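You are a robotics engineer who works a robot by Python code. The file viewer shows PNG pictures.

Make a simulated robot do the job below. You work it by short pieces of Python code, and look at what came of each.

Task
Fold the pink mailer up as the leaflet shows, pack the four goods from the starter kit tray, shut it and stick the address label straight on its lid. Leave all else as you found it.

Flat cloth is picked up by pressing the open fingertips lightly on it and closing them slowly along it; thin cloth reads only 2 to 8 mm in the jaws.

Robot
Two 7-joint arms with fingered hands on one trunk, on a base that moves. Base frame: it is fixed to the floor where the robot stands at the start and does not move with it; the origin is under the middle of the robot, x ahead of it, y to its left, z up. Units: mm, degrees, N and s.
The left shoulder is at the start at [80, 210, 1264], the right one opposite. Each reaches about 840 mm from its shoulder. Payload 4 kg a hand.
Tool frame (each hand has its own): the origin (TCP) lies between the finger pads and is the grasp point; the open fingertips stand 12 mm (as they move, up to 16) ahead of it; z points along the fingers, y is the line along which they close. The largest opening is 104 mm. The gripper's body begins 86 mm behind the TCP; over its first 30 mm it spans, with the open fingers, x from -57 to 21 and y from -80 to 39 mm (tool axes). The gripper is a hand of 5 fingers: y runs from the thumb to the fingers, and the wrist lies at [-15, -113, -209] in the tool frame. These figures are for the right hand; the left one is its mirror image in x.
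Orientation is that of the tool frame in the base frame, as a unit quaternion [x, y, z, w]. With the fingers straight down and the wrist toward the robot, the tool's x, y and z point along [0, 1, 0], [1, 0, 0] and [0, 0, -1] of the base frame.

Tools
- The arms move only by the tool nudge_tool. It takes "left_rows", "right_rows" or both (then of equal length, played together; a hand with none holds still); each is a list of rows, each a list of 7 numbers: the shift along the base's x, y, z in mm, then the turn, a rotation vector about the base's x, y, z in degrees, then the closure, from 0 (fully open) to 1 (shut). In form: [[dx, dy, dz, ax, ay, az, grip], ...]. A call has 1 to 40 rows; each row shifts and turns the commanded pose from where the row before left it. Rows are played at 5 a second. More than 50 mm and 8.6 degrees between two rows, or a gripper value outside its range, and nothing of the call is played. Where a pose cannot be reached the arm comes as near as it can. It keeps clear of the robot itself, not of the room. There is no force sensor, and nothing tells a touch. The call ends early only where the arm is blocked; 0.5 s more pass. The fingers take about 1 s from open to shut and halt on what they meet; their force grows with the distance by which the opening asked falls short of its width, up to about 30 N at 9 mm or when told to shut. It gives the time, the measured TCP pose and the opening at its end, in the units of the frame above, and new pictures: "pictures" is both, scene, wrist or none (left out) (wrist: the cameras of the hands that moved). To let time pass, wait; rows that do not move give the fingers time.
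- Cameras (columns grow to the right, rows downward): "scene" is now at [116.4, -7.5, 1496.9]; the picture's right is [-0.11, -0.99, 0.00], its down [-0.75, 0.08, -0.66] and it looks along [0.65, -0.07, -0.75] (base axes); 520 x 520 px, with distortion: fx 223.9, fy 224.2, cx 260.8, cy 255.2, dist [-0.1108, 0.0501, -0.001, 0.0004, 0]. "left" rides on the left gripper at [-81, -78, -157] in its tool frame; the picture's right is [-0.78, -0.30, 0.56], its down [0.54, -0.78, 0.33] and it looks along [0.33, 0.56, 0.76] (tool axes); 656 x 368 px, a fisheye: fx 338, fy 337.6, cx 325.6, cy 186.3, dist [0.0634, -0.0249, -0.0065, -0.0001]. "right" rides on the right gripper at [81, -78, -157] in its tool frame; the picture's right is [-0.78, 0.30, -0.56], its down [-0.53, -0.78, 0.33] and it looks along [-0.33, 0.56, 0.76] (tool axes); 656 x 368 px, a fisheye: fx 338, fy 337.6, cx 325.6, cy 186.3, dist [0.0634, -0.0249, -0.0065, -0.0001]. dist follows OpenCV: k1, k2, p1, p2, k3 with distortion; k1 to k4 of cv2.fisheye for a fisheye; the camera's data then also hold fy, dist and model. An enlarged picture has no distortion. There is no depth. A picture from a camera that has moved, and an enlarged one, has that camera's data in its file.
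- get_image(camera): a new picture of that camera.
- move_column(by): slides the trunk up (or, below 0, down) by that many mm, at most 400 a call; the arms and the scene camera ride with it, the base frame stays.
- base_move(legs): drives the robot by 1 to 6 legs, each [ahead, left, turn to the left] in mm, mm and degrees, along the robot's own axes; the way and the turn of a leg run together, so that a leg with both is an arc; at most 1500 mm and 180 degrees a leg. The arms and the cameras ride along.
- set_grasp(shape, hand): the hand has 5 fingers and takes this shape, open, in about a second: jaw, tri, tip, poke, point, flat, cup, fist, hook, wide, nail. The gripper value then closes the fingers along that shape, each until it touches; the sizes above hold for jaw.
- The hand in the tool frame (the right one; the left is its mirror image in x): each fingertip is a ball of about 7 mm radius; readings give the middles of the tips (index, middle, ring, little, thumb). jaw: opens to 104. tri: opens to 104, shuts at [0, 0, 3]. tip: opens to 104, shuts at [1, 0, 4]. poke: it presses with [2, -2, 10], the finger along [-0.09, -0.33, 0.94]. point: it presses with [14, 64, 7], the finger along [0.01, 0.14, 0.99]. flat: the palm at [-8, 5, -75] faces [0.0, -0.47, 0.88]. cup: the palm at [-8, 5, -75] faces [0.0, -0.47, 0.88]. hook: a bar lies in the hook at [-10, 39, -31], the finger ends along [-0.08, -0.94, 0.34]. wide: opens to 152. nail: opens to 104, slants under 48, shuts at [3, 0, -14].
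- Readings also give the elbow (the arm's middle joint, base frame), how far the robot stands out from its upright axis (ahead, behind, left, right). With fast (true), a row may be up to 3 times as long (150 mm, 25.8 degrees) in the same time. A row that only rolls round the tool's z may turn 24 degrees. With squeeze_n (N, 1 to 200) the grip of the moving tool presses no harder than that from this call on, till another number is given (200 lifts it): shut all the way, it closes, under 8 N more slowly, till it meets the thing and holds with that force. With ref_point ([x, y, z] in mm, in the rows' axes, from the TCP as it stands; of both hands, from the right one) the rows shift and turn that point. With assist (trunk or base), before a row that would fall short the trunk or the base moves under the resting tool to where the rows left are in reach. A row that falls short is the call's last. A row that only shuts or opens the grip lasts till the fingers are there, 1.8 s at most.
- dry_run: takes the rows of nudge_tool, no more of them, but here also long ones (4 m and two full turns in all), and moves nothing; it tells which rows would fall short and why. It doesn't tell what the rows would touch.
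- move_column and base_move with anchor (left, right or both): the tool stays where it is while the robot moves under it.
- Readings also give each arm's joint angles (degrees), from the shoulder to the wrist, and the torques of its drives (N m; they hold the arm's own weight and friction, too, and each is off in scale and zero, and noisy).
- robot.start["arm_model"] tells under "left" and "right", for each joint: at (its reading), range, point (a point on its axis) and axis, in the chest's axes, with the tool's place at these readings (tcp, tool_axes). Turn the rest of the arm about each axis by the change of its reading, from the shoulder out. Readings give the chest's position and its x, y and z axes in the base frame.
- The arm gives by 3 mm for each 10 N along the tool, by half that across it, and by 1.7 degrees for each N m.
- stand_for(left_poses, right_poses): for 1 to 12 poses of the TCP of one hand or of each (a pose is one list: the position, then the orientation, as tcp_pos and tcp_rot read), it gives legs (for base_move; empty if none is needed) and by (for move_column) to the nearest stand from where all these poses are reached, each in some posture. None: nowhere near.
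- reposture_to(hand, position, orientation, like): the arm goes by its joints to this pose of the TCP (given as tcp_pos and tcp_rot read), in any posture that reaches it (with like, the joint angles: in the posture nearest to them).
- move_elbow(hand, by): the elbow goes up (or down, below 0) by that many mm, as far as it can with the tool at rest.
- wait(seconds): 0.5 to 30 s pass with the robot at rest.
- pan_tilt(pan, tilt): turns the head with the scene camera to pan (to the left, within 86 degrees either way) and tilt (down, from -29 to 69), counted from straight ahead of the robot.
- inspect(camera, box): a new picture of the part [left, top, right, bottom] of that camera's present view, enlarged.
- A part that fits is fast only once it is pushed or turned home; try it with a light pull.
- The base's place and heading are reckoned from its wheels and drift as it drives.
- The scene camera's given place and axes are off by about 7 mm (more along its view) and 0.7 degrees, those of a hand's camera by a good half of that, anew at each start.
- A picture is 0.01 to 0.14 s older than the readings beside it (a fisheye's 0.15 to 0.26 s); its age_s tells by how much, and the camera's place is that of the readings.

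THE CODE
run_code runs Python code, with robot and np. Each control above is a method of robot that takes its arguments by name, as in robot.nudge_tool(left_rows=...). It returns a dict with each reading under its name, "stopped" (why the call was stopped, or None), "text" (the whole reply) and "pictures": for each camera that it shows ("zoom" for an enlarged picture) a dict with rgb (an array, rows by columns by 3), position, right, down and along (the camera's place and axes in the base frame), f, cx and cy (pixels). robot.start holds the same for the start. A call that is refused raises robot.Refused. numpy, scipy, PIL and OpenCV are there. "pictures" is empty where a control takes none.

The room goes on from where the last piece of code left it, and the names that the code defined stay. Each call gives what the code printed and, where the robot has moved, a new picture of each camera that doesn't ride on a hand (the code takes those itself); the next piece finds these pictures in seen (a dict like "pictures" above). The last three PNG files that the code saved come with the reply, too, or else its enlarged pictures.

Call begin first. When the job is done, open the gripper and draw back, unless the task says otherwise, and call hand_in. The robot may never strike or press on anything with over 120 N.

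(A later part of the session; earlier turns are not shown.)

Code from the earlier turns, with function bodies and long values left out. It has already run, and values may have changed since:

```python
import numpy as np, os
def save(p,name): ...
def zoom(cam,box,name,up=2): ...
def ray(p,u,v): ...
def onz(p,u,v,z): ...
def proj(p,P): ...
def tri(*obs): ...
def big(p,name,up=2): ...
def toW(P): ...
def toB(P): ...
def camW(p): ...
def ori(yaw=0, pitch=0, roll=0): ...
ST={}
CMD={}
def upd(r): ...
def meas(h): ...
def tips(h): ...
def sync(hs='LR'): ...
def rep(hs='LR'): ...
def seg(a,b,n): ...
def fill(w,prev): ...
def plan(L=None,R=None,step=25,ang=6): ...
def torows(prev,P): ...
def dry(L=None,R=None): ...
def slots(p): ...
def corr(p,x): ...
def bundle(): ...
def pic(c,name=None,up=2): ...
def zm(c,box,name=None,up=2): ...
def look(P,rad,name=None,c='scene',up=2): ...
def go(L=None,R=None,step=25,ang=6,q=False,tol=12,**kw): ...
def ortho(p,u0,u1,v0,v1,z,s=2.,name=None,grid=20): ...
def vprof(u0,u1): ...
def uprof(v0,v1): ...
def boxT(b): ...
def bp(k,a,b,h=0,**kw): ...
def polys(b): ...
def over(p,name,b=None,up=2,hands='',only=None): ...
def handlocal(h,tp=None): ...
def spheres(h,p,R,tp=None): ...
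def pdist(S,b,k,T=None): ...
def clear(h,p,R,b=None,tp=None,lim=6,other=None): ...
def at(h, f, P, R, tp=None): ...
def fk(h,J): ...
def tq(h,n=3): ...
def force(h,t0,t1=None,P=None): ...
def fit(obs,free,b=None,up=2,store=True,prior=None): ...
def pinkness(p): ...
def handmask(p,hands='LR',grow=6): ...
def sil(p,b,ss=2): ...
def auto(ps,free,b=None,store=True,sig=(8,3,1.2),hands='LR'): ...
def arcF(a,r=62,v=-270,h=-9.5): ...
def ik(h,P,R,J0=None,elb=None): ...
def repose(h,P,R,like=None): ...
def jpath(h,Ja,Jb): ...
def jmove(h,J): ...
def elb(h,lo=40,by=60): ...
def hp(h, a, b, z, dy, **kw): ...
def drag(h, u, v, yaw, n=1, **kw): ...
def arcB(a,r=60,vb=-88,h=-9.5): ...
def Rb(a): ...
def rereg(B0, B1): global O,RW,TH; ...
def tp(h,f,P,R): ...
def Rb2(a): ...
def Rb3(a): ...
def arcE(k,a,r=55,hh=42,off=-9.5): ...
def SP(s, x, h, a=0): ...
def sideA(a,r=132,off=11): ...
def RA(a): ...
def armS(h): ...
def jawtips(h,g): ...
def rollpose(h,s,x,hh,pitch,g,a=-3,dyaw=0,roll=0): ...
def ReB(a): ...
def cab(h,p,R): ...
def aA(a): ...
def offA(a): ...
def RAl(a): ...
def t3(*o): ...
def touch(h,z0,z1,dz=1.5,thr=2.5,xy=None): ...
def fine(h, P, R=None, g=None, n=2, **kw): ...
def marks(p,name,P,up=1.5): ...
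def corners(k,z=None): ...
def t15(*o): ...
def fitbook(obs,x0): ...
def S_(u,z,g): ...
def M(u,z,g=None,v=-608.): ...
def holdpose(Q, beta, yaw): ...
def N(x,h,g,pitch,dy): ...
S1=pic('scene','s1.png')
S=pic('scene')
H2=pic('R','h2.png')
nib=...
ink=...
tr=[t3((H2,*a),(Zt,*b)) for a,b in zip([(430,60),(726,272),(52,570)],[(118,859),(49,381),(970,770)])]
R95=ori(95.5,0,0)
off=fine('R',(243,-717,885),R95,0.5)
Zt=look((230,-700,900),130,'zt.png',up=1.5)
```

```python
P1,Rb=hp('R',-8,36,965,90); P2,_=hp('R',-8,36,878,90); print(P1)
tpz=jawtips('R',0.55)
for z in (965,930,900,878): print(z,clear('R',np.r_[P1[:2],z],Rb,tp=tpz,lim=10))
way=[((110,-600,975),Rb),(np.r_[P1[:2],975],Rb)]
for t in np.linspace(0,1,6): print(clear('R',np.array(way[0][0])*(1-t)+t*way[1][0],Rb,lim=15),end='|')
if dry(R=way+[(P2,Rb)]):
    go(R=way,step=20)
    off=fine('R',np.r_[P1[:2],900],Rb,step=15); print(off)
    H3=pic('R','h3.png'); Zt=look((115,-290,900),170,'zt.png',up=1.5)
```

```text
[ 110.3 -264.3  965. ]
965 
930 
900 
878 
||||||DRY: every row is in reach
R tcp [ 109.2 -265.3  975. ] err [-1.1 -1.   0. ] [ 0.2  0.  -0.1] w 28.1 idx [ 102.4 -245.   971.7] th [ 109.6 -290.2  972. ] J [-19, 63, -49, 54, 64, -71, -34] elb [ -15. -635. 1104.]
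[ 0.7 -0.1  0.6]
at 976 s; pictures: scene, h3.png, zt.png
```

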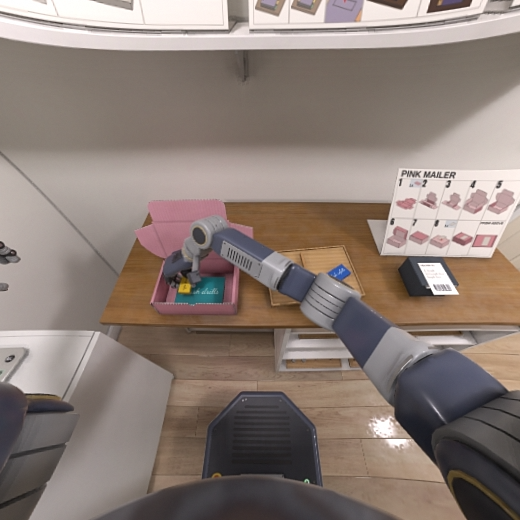

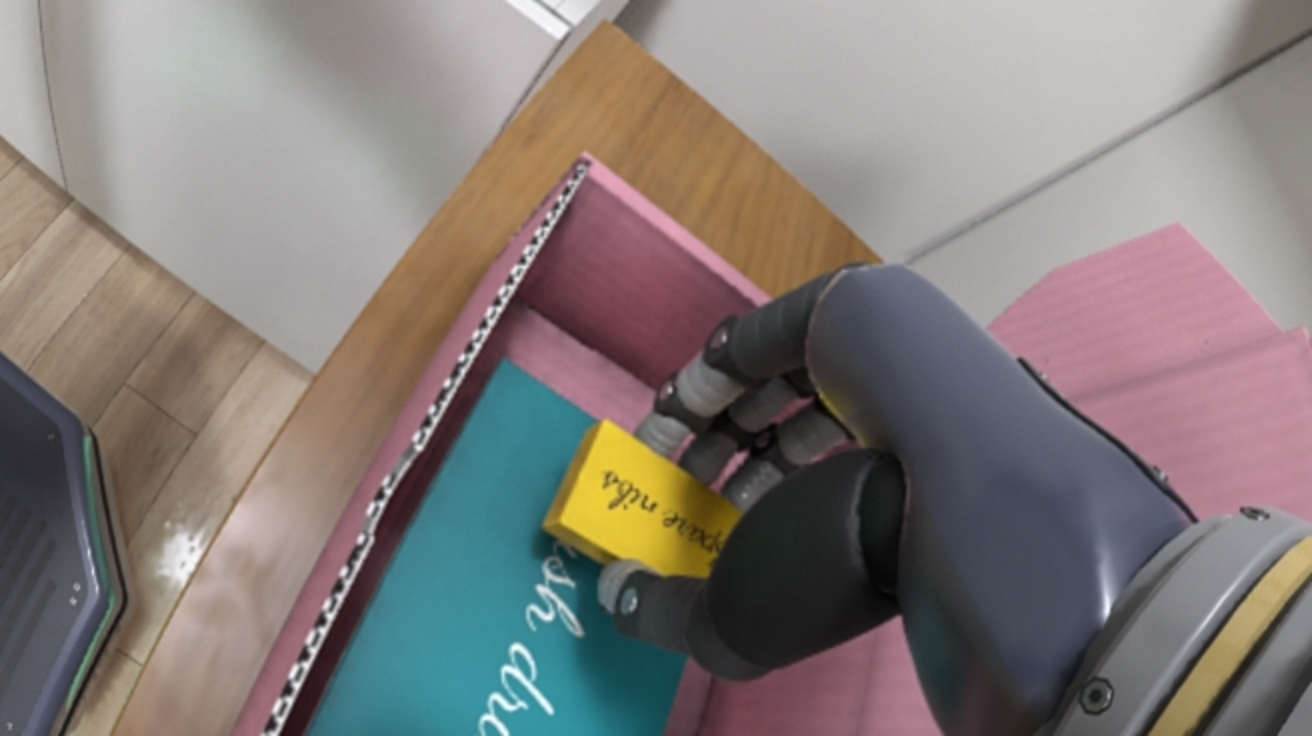

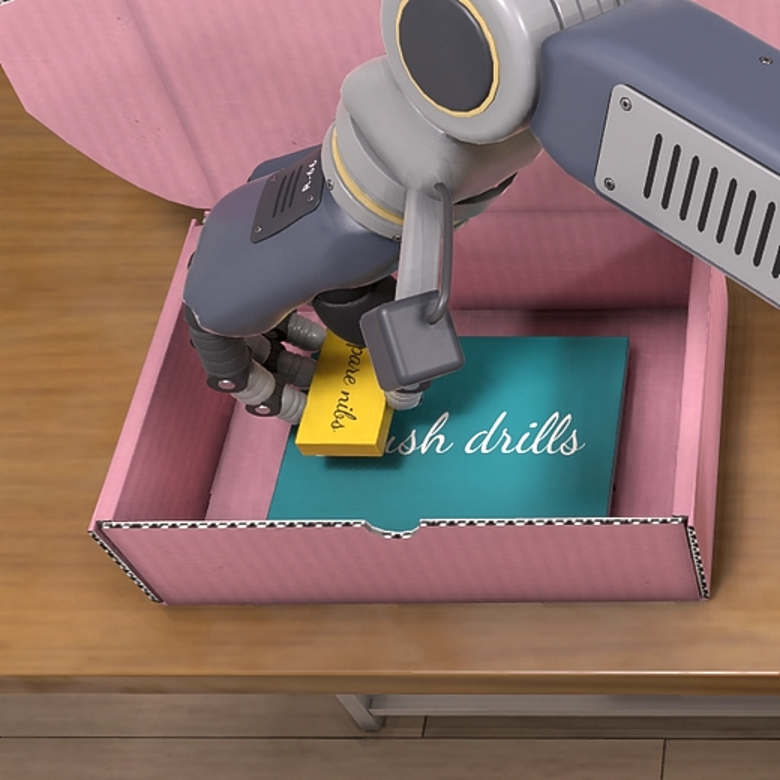

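```python
print(tips('R').round(1))
go(R=(np.r_[P1[:2],879]+off,None),step=6)
go(R=(None,None,0.55)); upd(robot.wait(seconds=0.5))
go(R=(np.r_[P1[:2],975],None),step=15)
H3=pic('R','h3.png')
Ri=ori(33.5,0,0)
go(R=[((110,-560,975),ori(70,0),0.4),((176,-750,950),Ri,0.4)])
Zt=look((115,-290,900),170,'zt.png',up=1.5); H4=pic('R','h4.png')
```

```text
[[ 105.3 -242.5  897.4]
 [ 123.4 -241.6  897.8]
 [ 139.1 -242.9  900.1]
 [ 155.5 -245.1  913.4]
 [ 114.1 -285.9  898. ]]
R tcp [ 110.3 -262.6  878.8] err [-0.7  1.7 -0.8] [ 0.2  0.  -0.1] w 28.3 idx [ 103.5 -242.4  875.5] th [ 112.3 -285.8  876.1] J [-22, 56, -49, 46, 63, -61, -43] elb [ -40. -629. 1076.]
R tcp [ 110.1 -262.4  877.9] err [-0.9  2.  -1.7] [ 0.2  0.  -0.1] w 45.9 idx [ 103.2 -231.   874. ] th [ 110.4 -294.1  874.6] J [-22, 56, -49, 46, 63, -61, -43] elb [ -40. -629. 1076.]
R tcp [ 110.  -263.7  974.1] err [-0.4  0.5 -0.9] [ 0.2  0.  -0.1] w 45.7 idx [ 103.1 -232.3  970.2] th [ 110.3 -295.4  970.8] J [-19, 63, -49, 55, 63, -71, -34] elb [ -19. -631. 1106.]
R tcp [ 176.5 -749.8  947.7] err [ 0.5  0.2 -2.3] [ 0.2 -0.2 -0.1] w 61.1 idx [ 204.6 -723.4  943.1] th [ 143.8 -771.2  944.2] J [48, 37, -42, 91, 46, -85, -29] elb [-172. -838. 1003.]
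at 987 s; pictures: scene, h3.png, zt.png, h4.png
```

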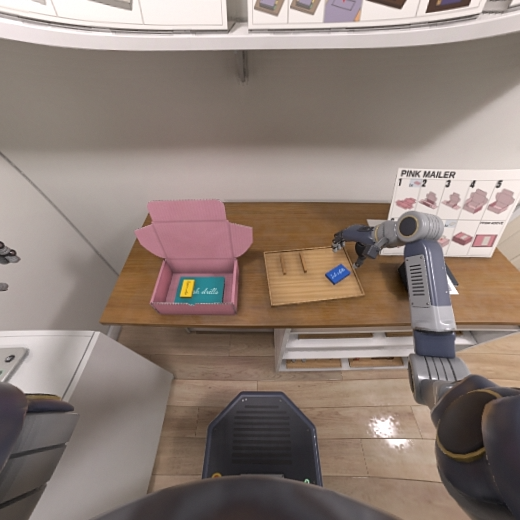

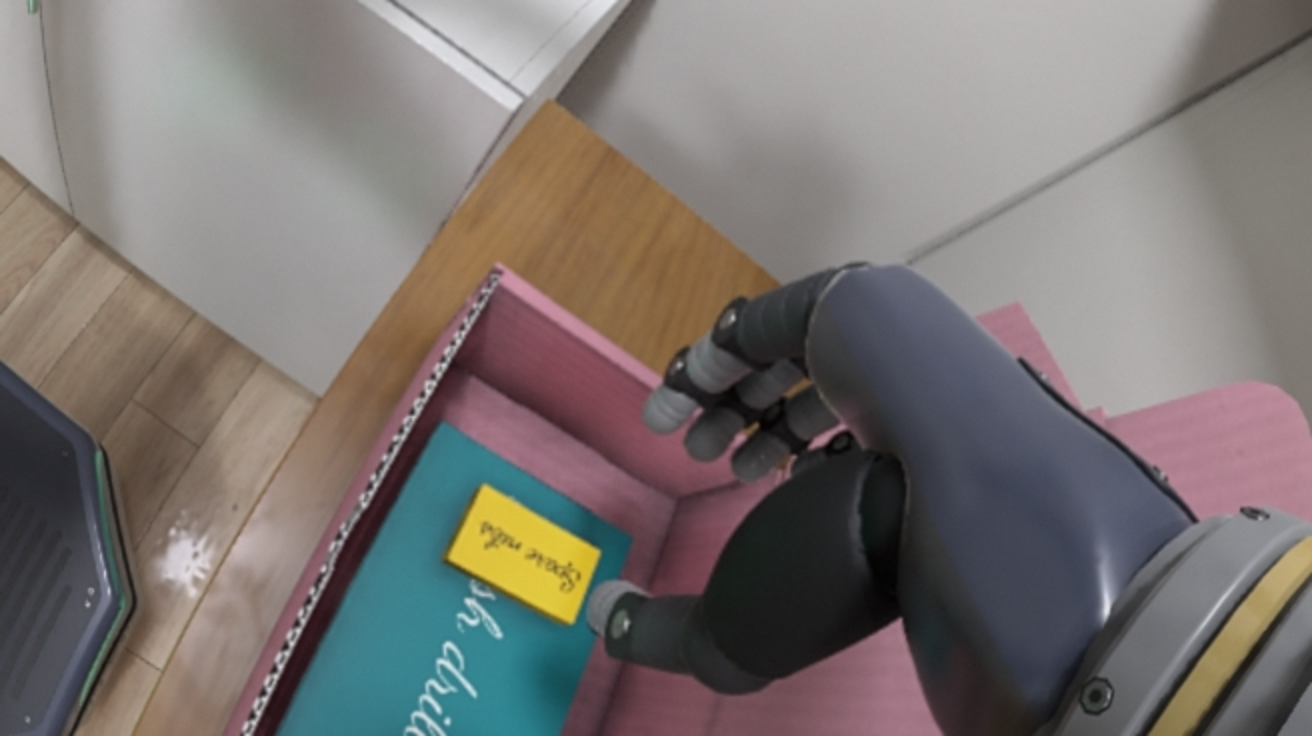

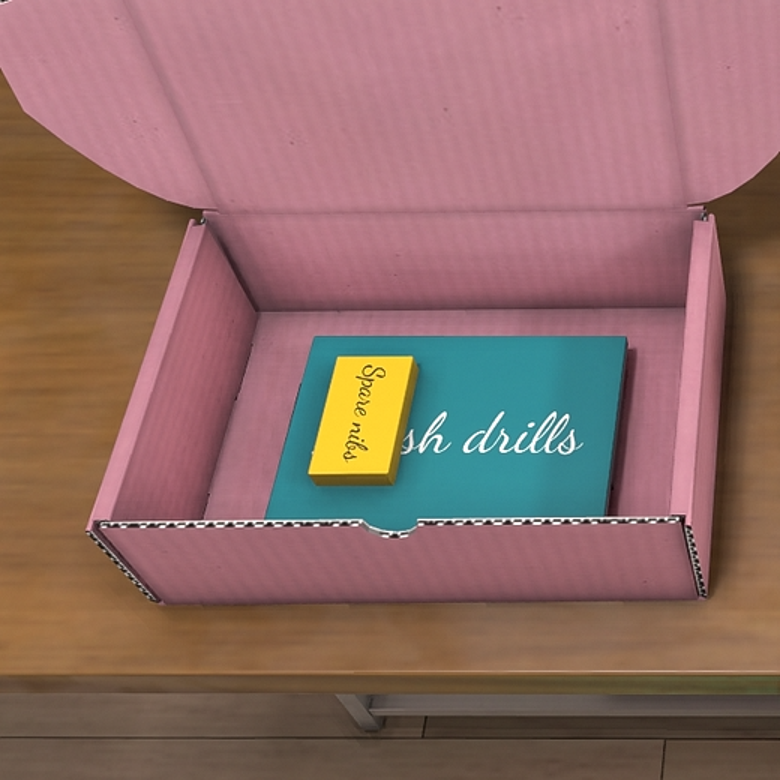

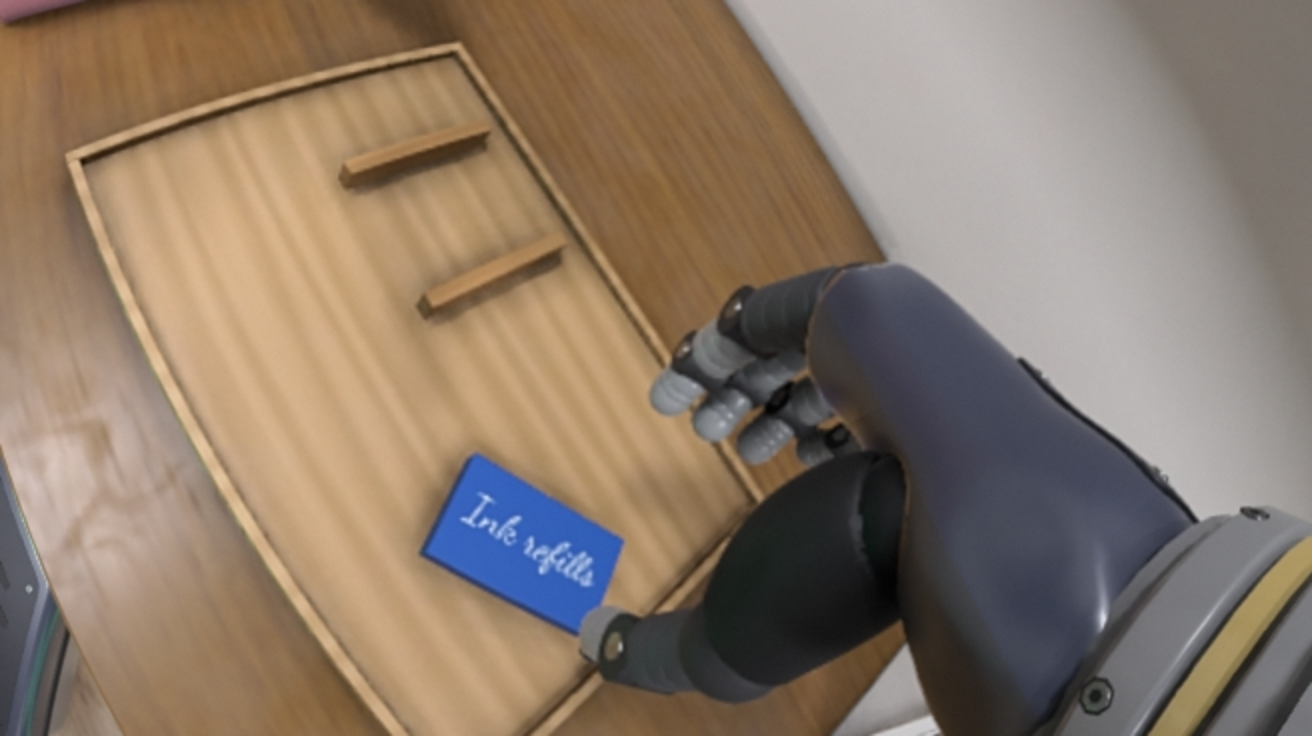

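```python
c=np.mean([onz(H4,u/2-.5,v/2-.5,861.5) for u,v in [(421,552),(623,540)]],0); print(c)
Pi=np.array([176.9,-750.2,0])+Ri[:,0]*3
off=fine('R',np.r_[Pi[:2],885],Ri,0.4); print(off)
go(R=(np.r_[Pi[:2],860.5]+off,None),step=8)
print(tips('R').round(1))
go(R=(None,None,1.0),squeeze_n=12); upd(robot.wait(seconds=0.6)); rep('R'); print(tips('R').round(1))
go(R=(CMD['R'][0]+[0,0,30],None),step=8)
go(R=(CMD['R'][0]+[-20,0,80],None),step=20)
H3=pic('R','h3.png')
```

```text
[ 175.4 -749.   861.5]
[0. 0. 0.]
R tcp [ 175.8 -746.3  859.4] err [ 0.6  1.4 -1.1] [ 0.1 -0.  -0. ] w 61.1 idx [ 203.9 -719.8  854.7] th [ 143.1 -767.8  856. ] J [50, 27, -44, 84, 42, -74, -39] elb [-200. -807.  982.]
[[ 203.9 -719.8  854.7]
 [ 214.4 -734.5  856. ]
 [ 223.  -749.   860.2]
 [ 233.3 -758.8  872.1]
 [ 143.1 -767.8  856. ]]
R tcp [ 175.8 -746.3  859.6] err [ 0.6  1.4 -0.9] [ 0.1 -0.  -0. ] w 45.2 idx [ 195.9 -725.5  854.9] th [ 151.  -763.4  856.2] J [50, 27, -44, 84, 42, -74, -38] elb [-200. -807.  982.]
R tcp [ 175.8 -746.3  859.8] err [ 0.6  1.4 -0.7] [ 0.2 -0.2 -0. ] w 41.7 idx [ 195.3 -726.2  855.8] th [ 150.1 -762.8  856.3] J [50, 27, -44, 84, 42, -74, -38] elb [-200. -807.  982.]
[[ 195.3 -726.2  855.8]
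 [ 204.3 -740.4  856. ]
 [ 212.3 -756.6  859. ]
 [ 220.  -767.9  871.7]
 [ 150.1 -762.8  856.3]]
R tcp [ 176.5 -745.6  888.2] err [ 1.2  2.1 -2.3] [ 0.1 -0.  -0. ] w 38.1 idx [ 194.7 -726.   884.2] th [ 151.5 -760.6  885.1] J [50, 30, -45, 87, 43, -77, -35] elb [-194. -818.  989.]
R tcp [ 154.4 -747.3  968.7] err [-0.8  0.4 -1.8] [ 0.2 -0.2 -0. ] w 38.3 idx [ 172.7 -727.7  964.7] th [ 129.8 -763.2  965.1] J [50, 36, -42, 98, 46, -90, -27] elb [-177. -835. 1004.]
at 995 s; pictures: scene, h3.png
```

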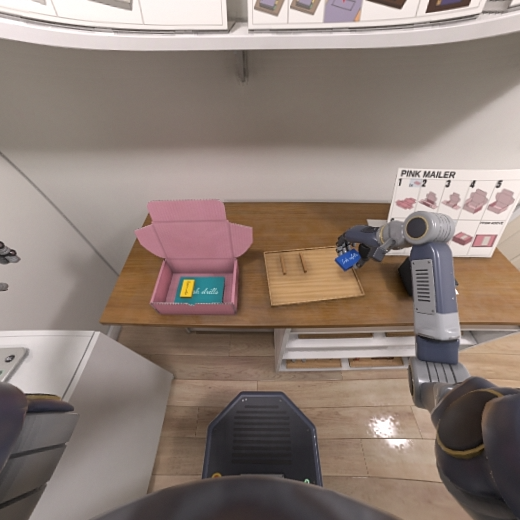

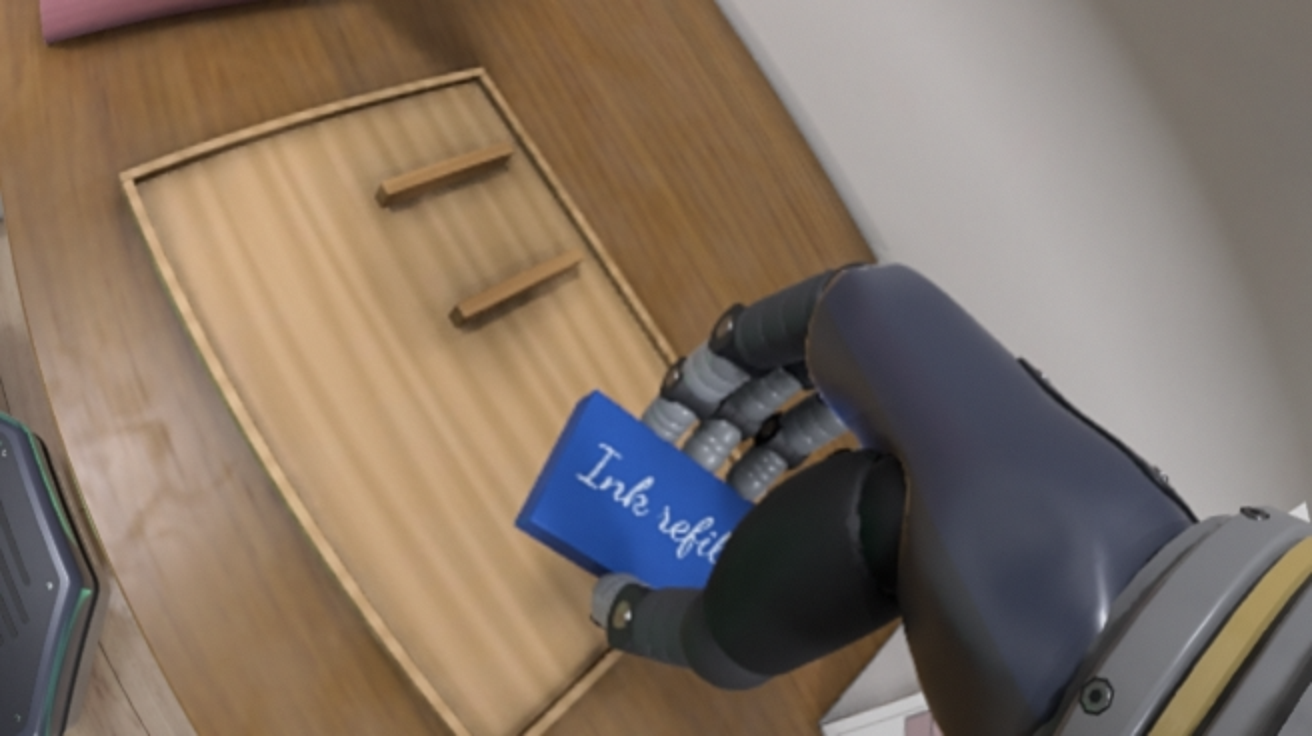

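```python
P1,Rb=hp('R',-6,-32,965,90); print(P1)
tpz=jawtips('R',0.47)
for z in (965,930,900,878): print(z,clear('R',np.r_[P1[:2],z],Rb,tp=tpz,lim=12))
way=[((110,-600,975),Rb),(np.r_[P1[:2],975],Rb)]
if dry(R=way+[(np.r_[P1[:2],878],Rb)]):
    go(R=way,step=20)
    off=fine('R',np.r_[P1[:2],900],Rb,step=15); print(off)
    H3=pic('R','h3.png'); Zt=look((115,-290,900),170,'zt.png',up=1.5)
```

```text
[ 113.3 -332.3  965. ]
965 
930 
900 
878 
DRY: every row is in reach
R tcp [ 113.7 -330.1  972.8] err [ 0.4  2.1 -2.2] [ 0.1 -0.2 -0.3] w 38.3 idx [ 108.3 -305.7  968.3] th [ 113.7 -359.4  969.2] J [-8, 57, -50, 67, 64, -76, -35] elb [ -25. -685. 1083.]
[ 1.  -2.1  3.9]
at 1004 s; pictures: scene, h3.png, zt.png
```

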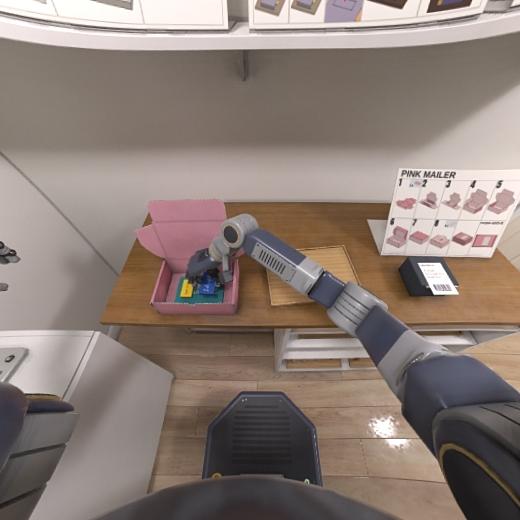

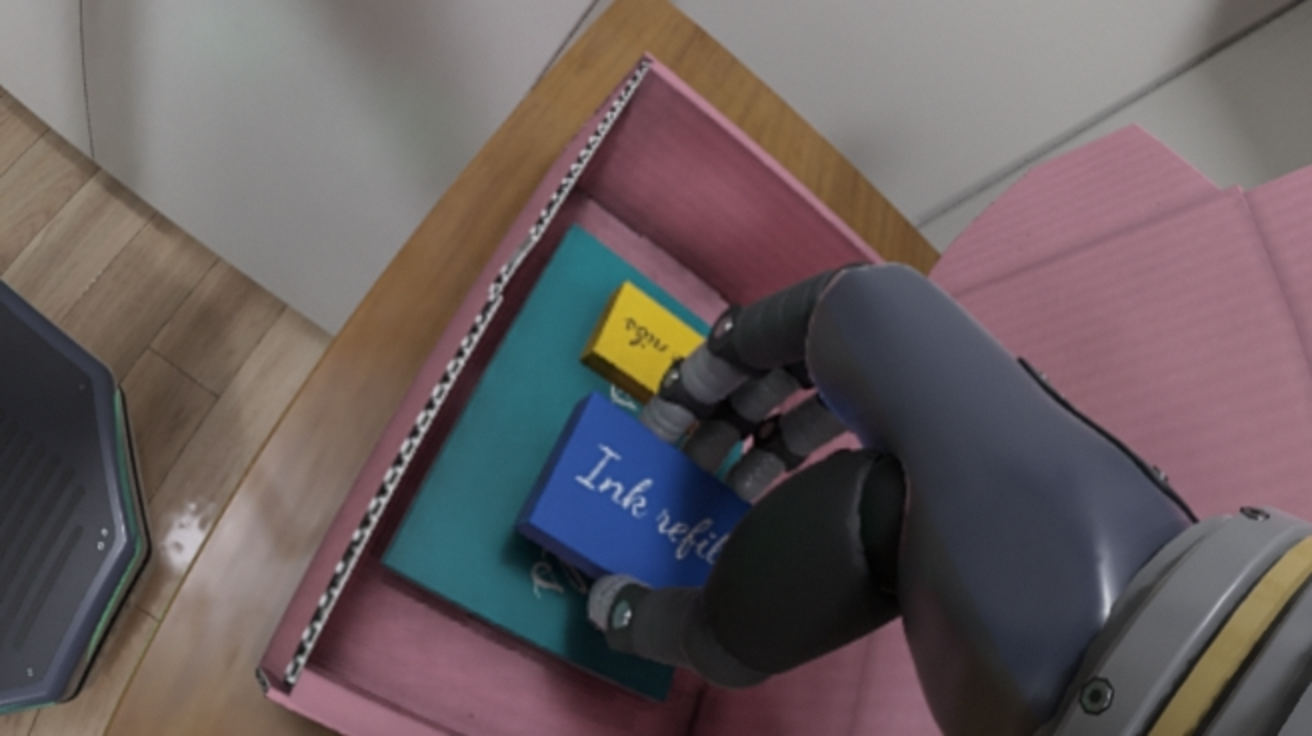

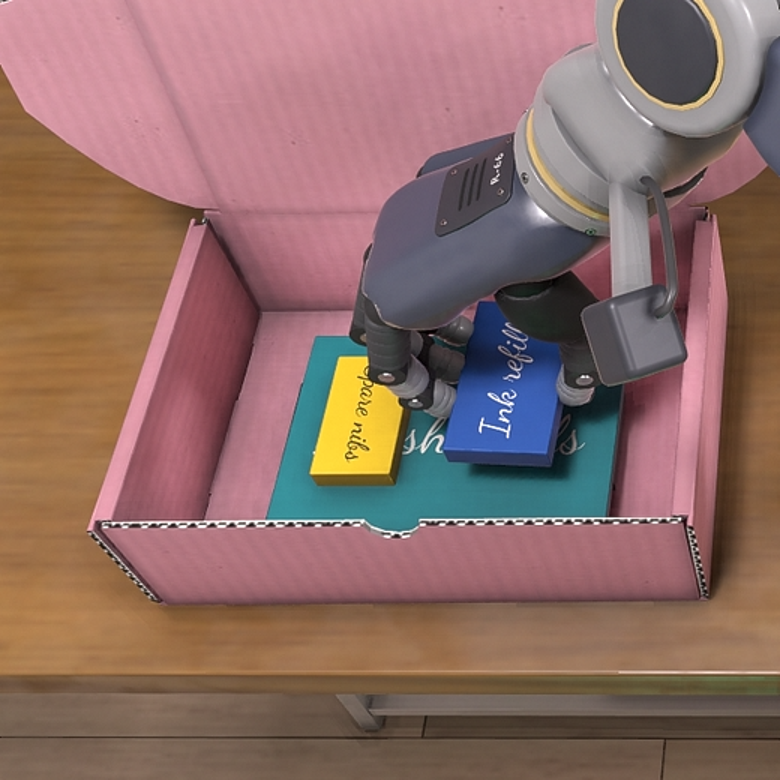

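```python
go(R=(np.r_[P1[:2],878.5]+off+[0,-3,0],None),step=6)
go(R=(None,None,0.47)); upd(robot.wait(seconds=0.5))
go(R=(np.r_[P1[:2],975]+[0,-4,0],None),step=15)
H3=pic('R','h3.png')
go(R=[((110,-560,975),ori(60,0),0.6),((120,-660,960),ori(20,0),0.6)],squeeze_n=200)
Zt=look((115,-290,900),170,'zt.png',up=1.5); H4=pic('R','h4.png')
```

```text
R tcp [ 113.  -335.9  879.5] err [-1.4  1.4 -2.9] [ 0.1 -0.1 -0.3] w 37.3 idx [ 107.  -311.   876.1] th [ 112.1 -365.9  876.3] J [-7, 50, -53, 61, 62, -66, -44] elb [ -52. -692. 1048.]
R tcp [ 113.  -336.1  879.7] err [-1.3  1.2 -2.7] [ 0.  -0.1 -0.3] w 54.6 idx [ 106.7 -302.5  876. ] th [ 113.3 -372.3  876.9] J [-7, 50, -53, 61, 62, -66, -44] elb [ -52. -692. 1048.]
R tcp [ 112.5 -334.8  974.6] err [-0.8  1.5 -0.4] [ 0.  -0.2 -0.3] w 54.7 idx [ 106.2 -301.2  970.9] th [ 113.1 -369.9  972.2] J [-7, 58, -51, 68, 64, -76, -35] elb [ -24. -689. 1082.]
R tcp [ 121.6 -658.8  959.6] err [ 1.6  1.2 -0.4] [-0.1  0.1 -0.4] w 41.4 idx [ 145.8 -644.2  955.8] th [  94.2 -668.4  956.9] J [43, 25, -50, 112, 24, -90, -1] elb [-199. -792.  971.]
at 1014 s; pictures: scene, h3.png, zt.png, h4.png
```

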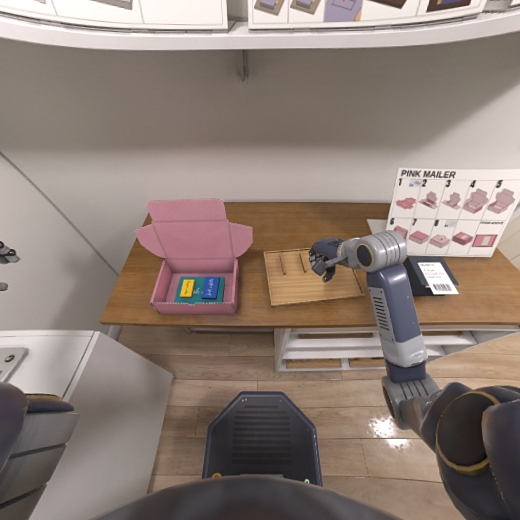

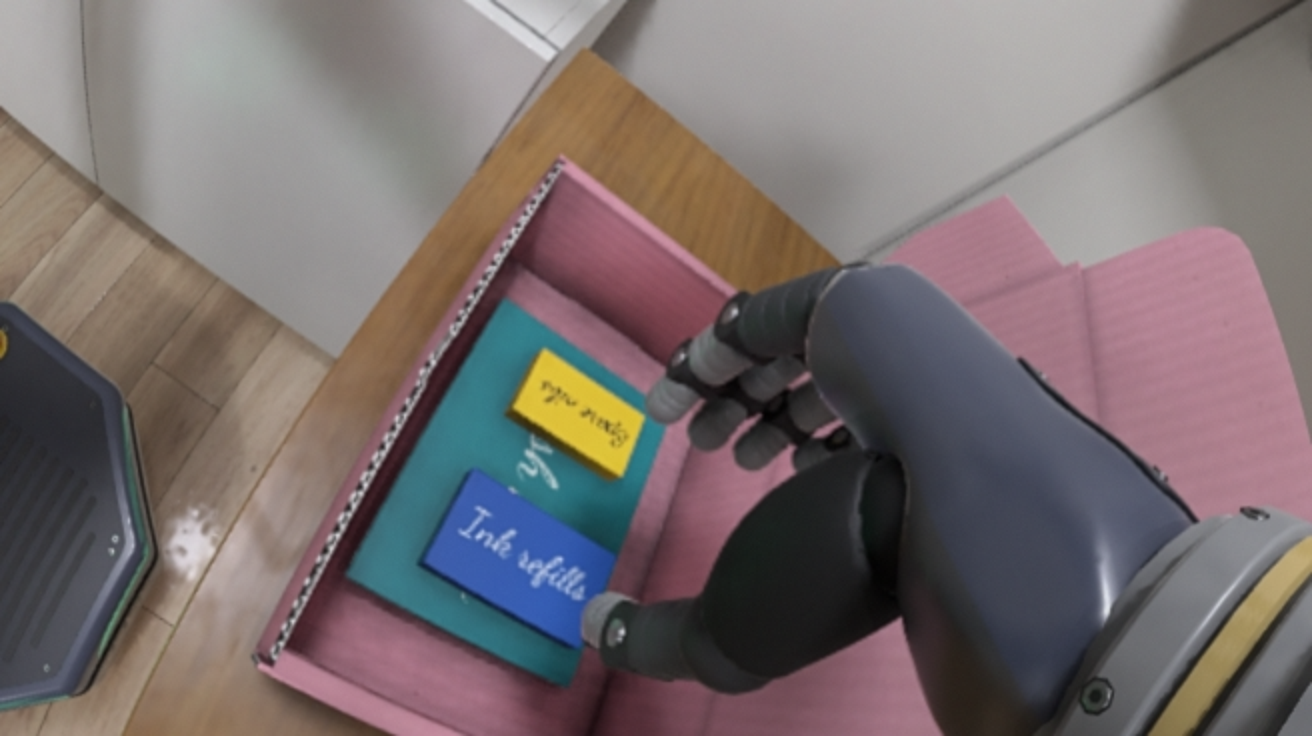

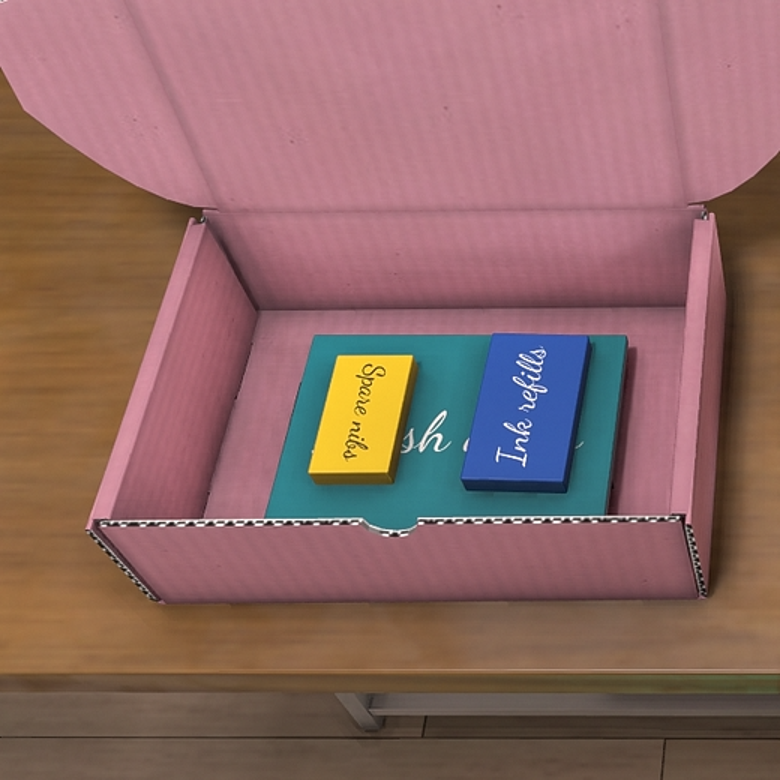

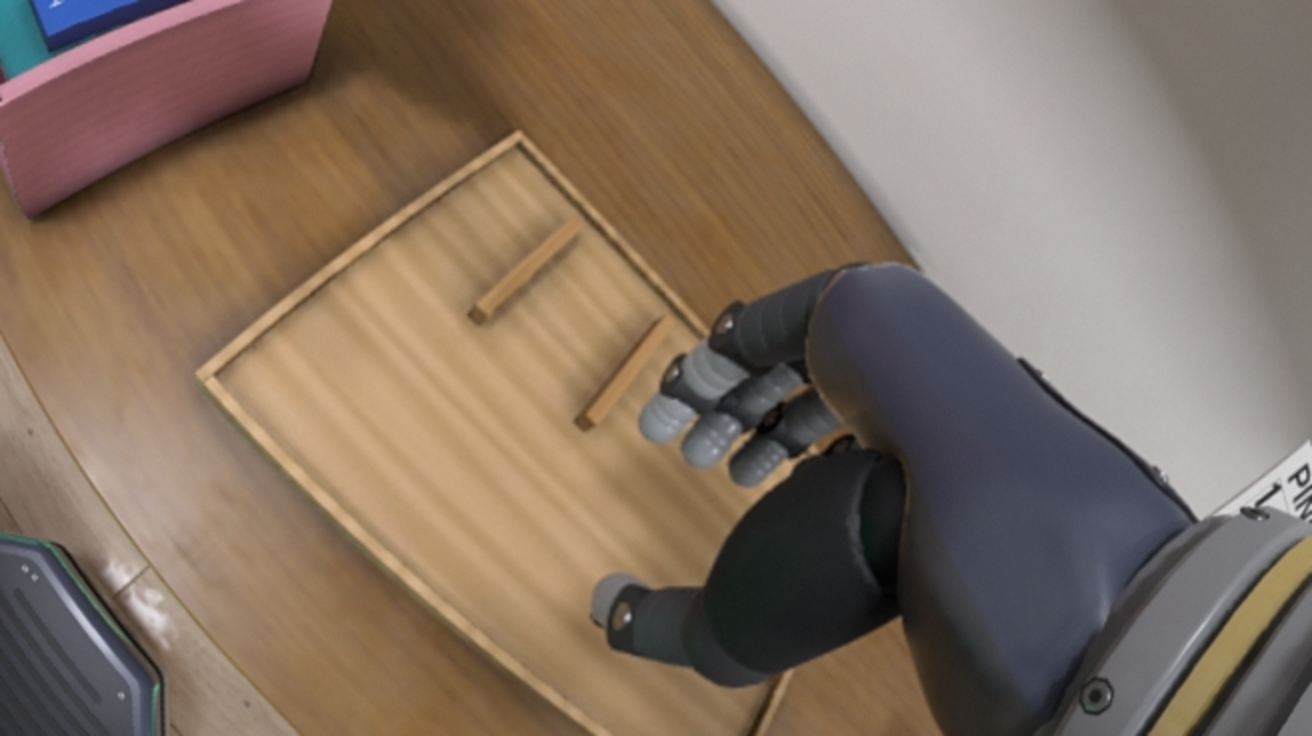

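```python
elb('R',40)
Rt=ori(4,0); tpz=jawtips('R',0.7)
P0=at('R',0,(60,-645,880),Rt,tpz); print(P0)
off=fine('R',P0,Rt,0.7); print(off)
go(R=(P0+off+[0,0,-28.5],None),step=8); print(tips('R').round(1))
go(R=(P0+off+[38,2,-28.5],None),step=5); print(tips('R').round(1))
go(R=[(P0+off+[25,2,-28],None),(P0+off+[25,2,90],None)],step=15)
H4=pic('R','h4.png'); Zt=look((210,-660,850),200,'zt.png',up=1.5)
```

```text
[  37.9 -652.6  883.5]
[ 0.1 -0.1 -0.2]
R tcp [  38.5 -651.3  853.6] err [ 0.5  1.3 -1.2] [-0.1 -0.3 -0.3] w 30.2 idx [  59.5 -643.6  850.3] th [  15.2 -652.9  850.4] J [89, 36, -124, 118, 4, -67, 44] elb [-285. -883. 1016.]
[[  59.5 -643.6  850.3]
 [  62.  -660.4  850. ]
 [  64.1 -677.8  852.9]
 [  67.5 -692.1  866.5]
 [  15.2 -652.9  850.4]]
R tcp [  74.9 -649.1  856. ] err [-1.1  1.5  1.2] [-0.1 -0.3 -0.3] w 29.8 idx [  95.9 -641.4  852.7] th [  52.2 -650.2  853.6] J [80, 31, -111, 112, 7, -68, 38] elb [-264. -865. 1001.]
[[  95.9 -641.4  852.7]
 [  98.4 -658.2  852.4]
 [ 100.5 -675.6  855.3]
 [ 103.9 -689.9  868.9]
 [  52.2 -650.2  853.6]]
R tcp [  63.7 -649.7  973.7] err [0.7 0.9 0.4] [-0.  -0.3 -0.3] w 30.0 idx [  84.6 -642.   970.4] th [  40.9 -650.8  971.3] J [61, 36, -84, 127, 18, -93, 36] elb [-205. -866. 1013.]
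at 1024 s; pictures: scene, h4.png, zt.png
```

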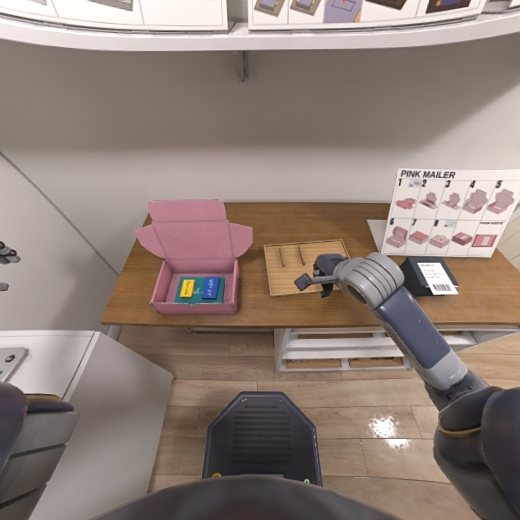

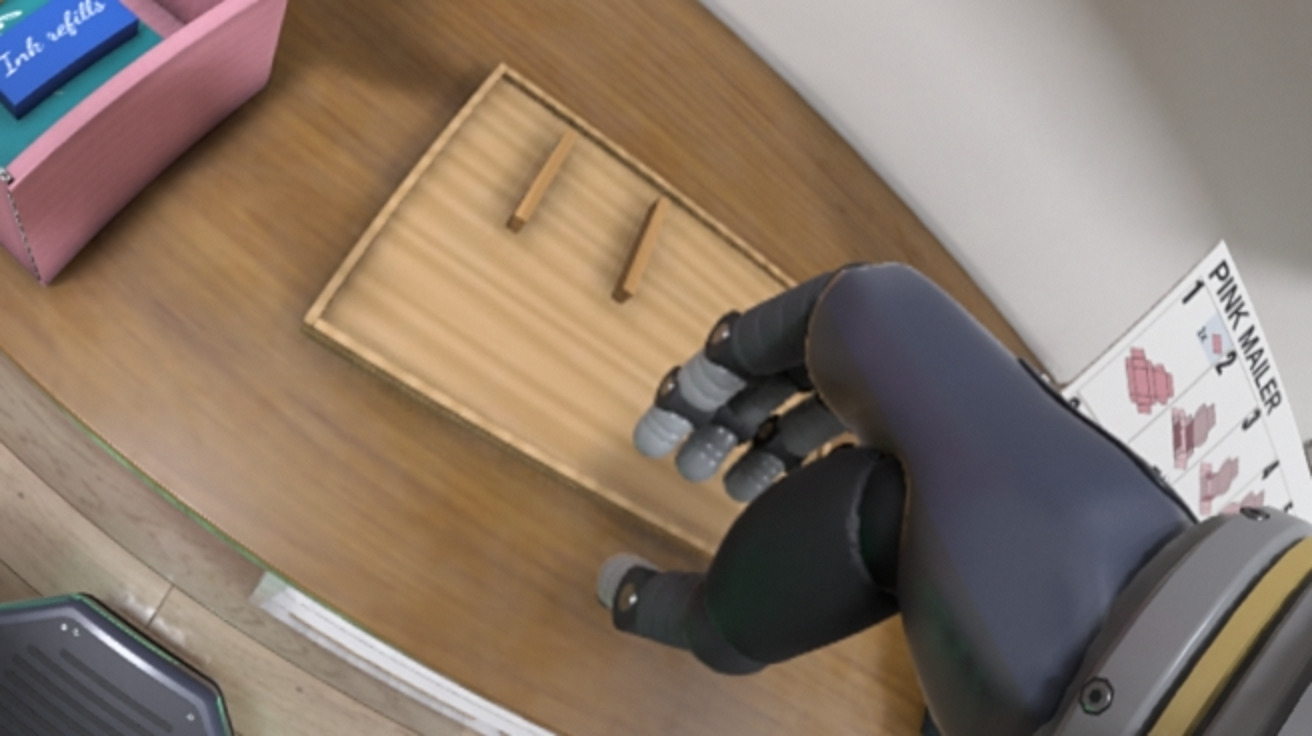

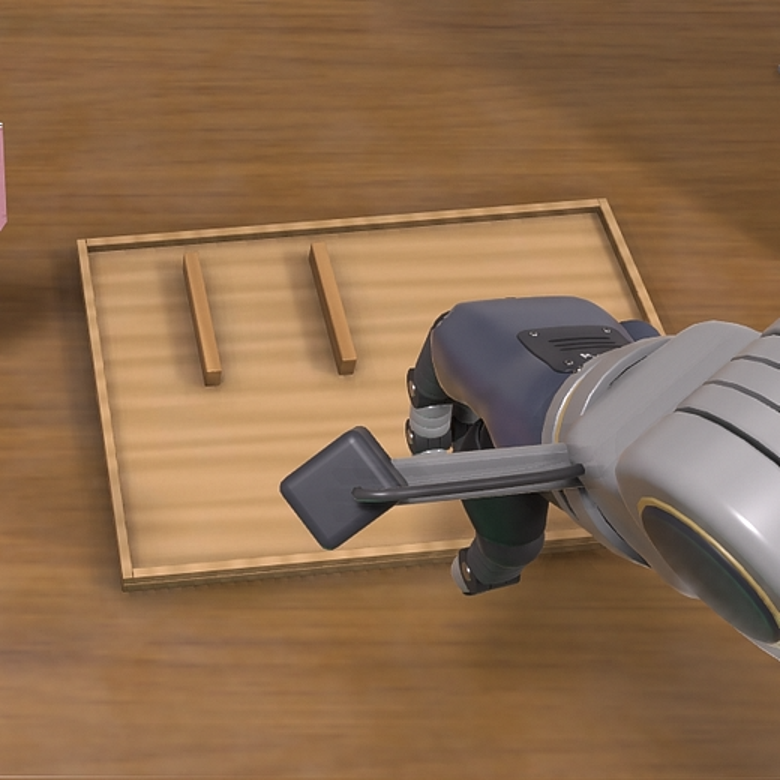

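```python
print([onz(Zt,u/1.5-.5,v/1.5-.5,854.5).round(1) for u,v in [(77,240),(606,198),(122,580)]],[onz(H4,u/2-.5,v/2-.5,854.5).round(1) for u,v in [(502,63),(305,321)]])
go(R=((110,-680,1000),ori(20,10),0.3))
Zl=look((130,-1010,900),130,'zl.png',up=2)
Zs=look((280,-1100,980),230,'zs.png',up=2)
```

```text
[array([ 307.8, -503.3,  854.5]), array([ 337.7, -802.5,  854.5]), array([  98.9, -522.1,  854.5])] [array([ 306.6, -504. ,  854.5]), array([ 100. , -524.6,  854.5])]
R tcp [ 113.6 -678.2  997.9] err [ 3.6  1.8 -2.1] [-0.2 -0.1 -0.3] w 74.4 idx [ 152.5 -658.3 1002.1] th [  73.9 -692.8  987.3] J [72, 42, -80, 121, 38, -73, 12] elb [-231. -896. 1025.]
at 1026 s; pictures: scene, zl.png, zs.png
```

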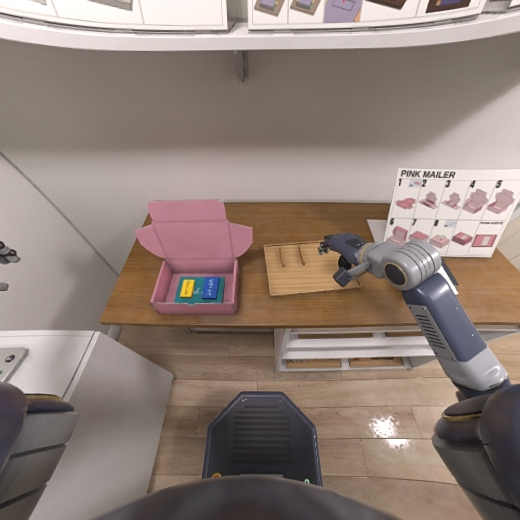

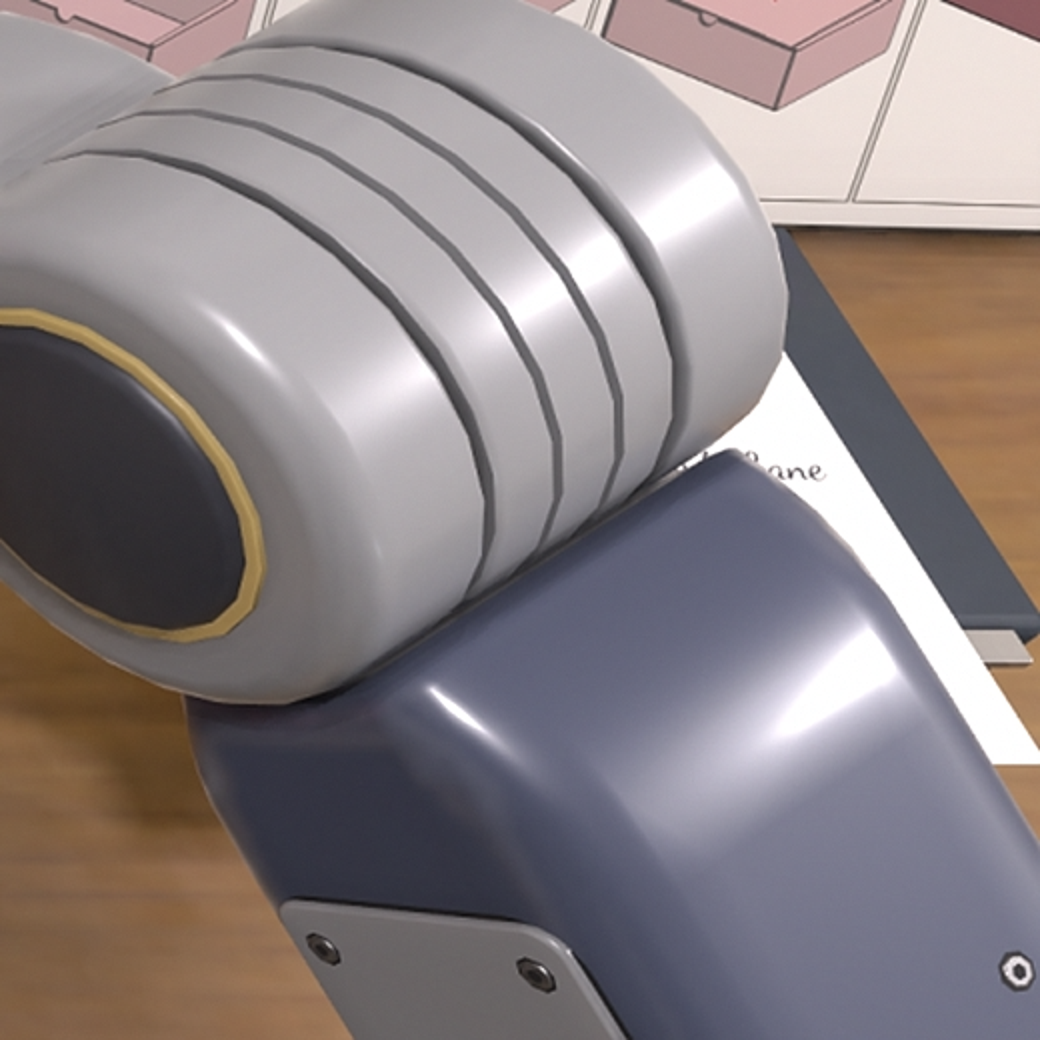

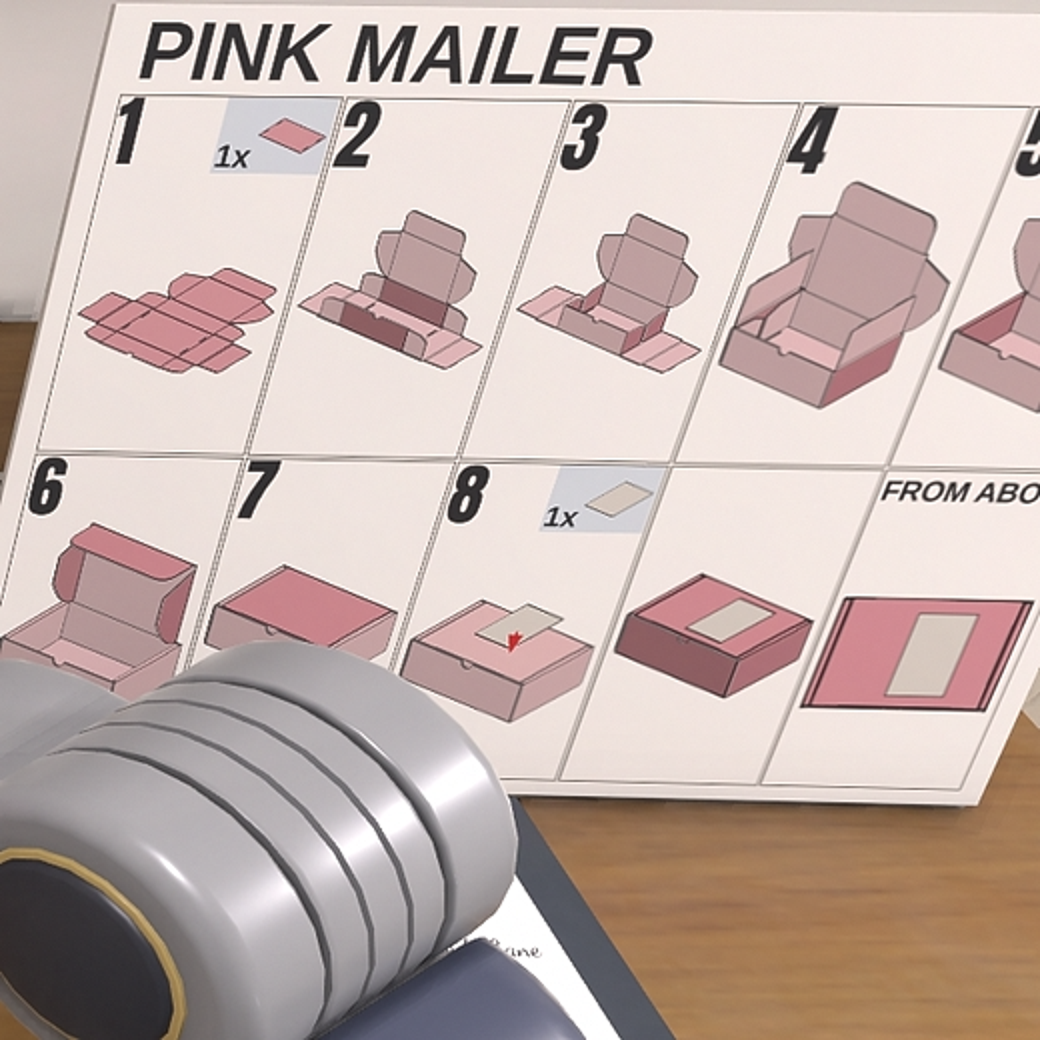

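```python
print('room corner',onz(S1,163,312,0),onz(S1,161,320,0))
go(L=((-20,-130,1132),ori(-5,15),0.6),R=((40,-800,1120),ori(10,15),0.6))
r=upd(robot.base_move(legs=[[-35,190,0]])); sync(); print(r['stopped']); rep()
print(toW(ST['chest position']))
upd(robot.pan_tilt(pan=0,tilt=48))
Z=look((130,-300,960),230); auto([Z],['u','v','yaw','F','B','lid','T','WL','WR']); over(Z,'z.png',up=2)
```

```text
room corner [574.9 464.6   0. ] [501.7 457.4   0. ]
L tcp [ -18.8 -128.8 1131.7] err [ 1.2  1.2 -0.3] [ 0.   0.  -0.1] w 40.8 idx [   8.4 -137.2 1134.7] th [ -46.1 -126.8 1121. ] J [90, 42, -27, 132, 74, -109, -4] elb [-275.  -95. 1020.]
R tcp [  39.8 -797.7 1119.5] err [-0.2  2.3 -0.5] [-0.1 -0.2 -0.4] w 42.2 idx [  67.  -788.  1123.3] th [  13.  -802.7 1108.9] J [92, 54, -55, 132, 68, -86, 9] elb [-297. -938. 1068.]
None
L tcp [ -53.2   56.9 1132.9] err [0. 0. 0.] [0. 0. 0.] w 40.8 idx [ -26.    48.6 1135.9] th [ -80.5   58.7 1122.1] J [90, 42, -26, 132, 74, -109, -5] elb [-309.   90. 1021.]
R tcp [   5.  -612.5 1119.6] err [0. 0. 0.] [0. 0. 0.] w 42.4 idx [  32.2 -602.8 1123.4] th [ -21.7 -617.5 1109. ] J [92, 54, -55, 132, 68, -86, 9] elb [-332. -754. 1066.]
[-380.8 -306.6 1254.4]
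{'u': 118.6, 'v': -300.4, 'yaw': 0.4, 'F': 87.4, 'B': 93.8, 'lid': -12.7, 'T': -17.4, 'WL': -7.3, 'WR': -10.2}
at 1031 s; pictures: scene, z.png
```

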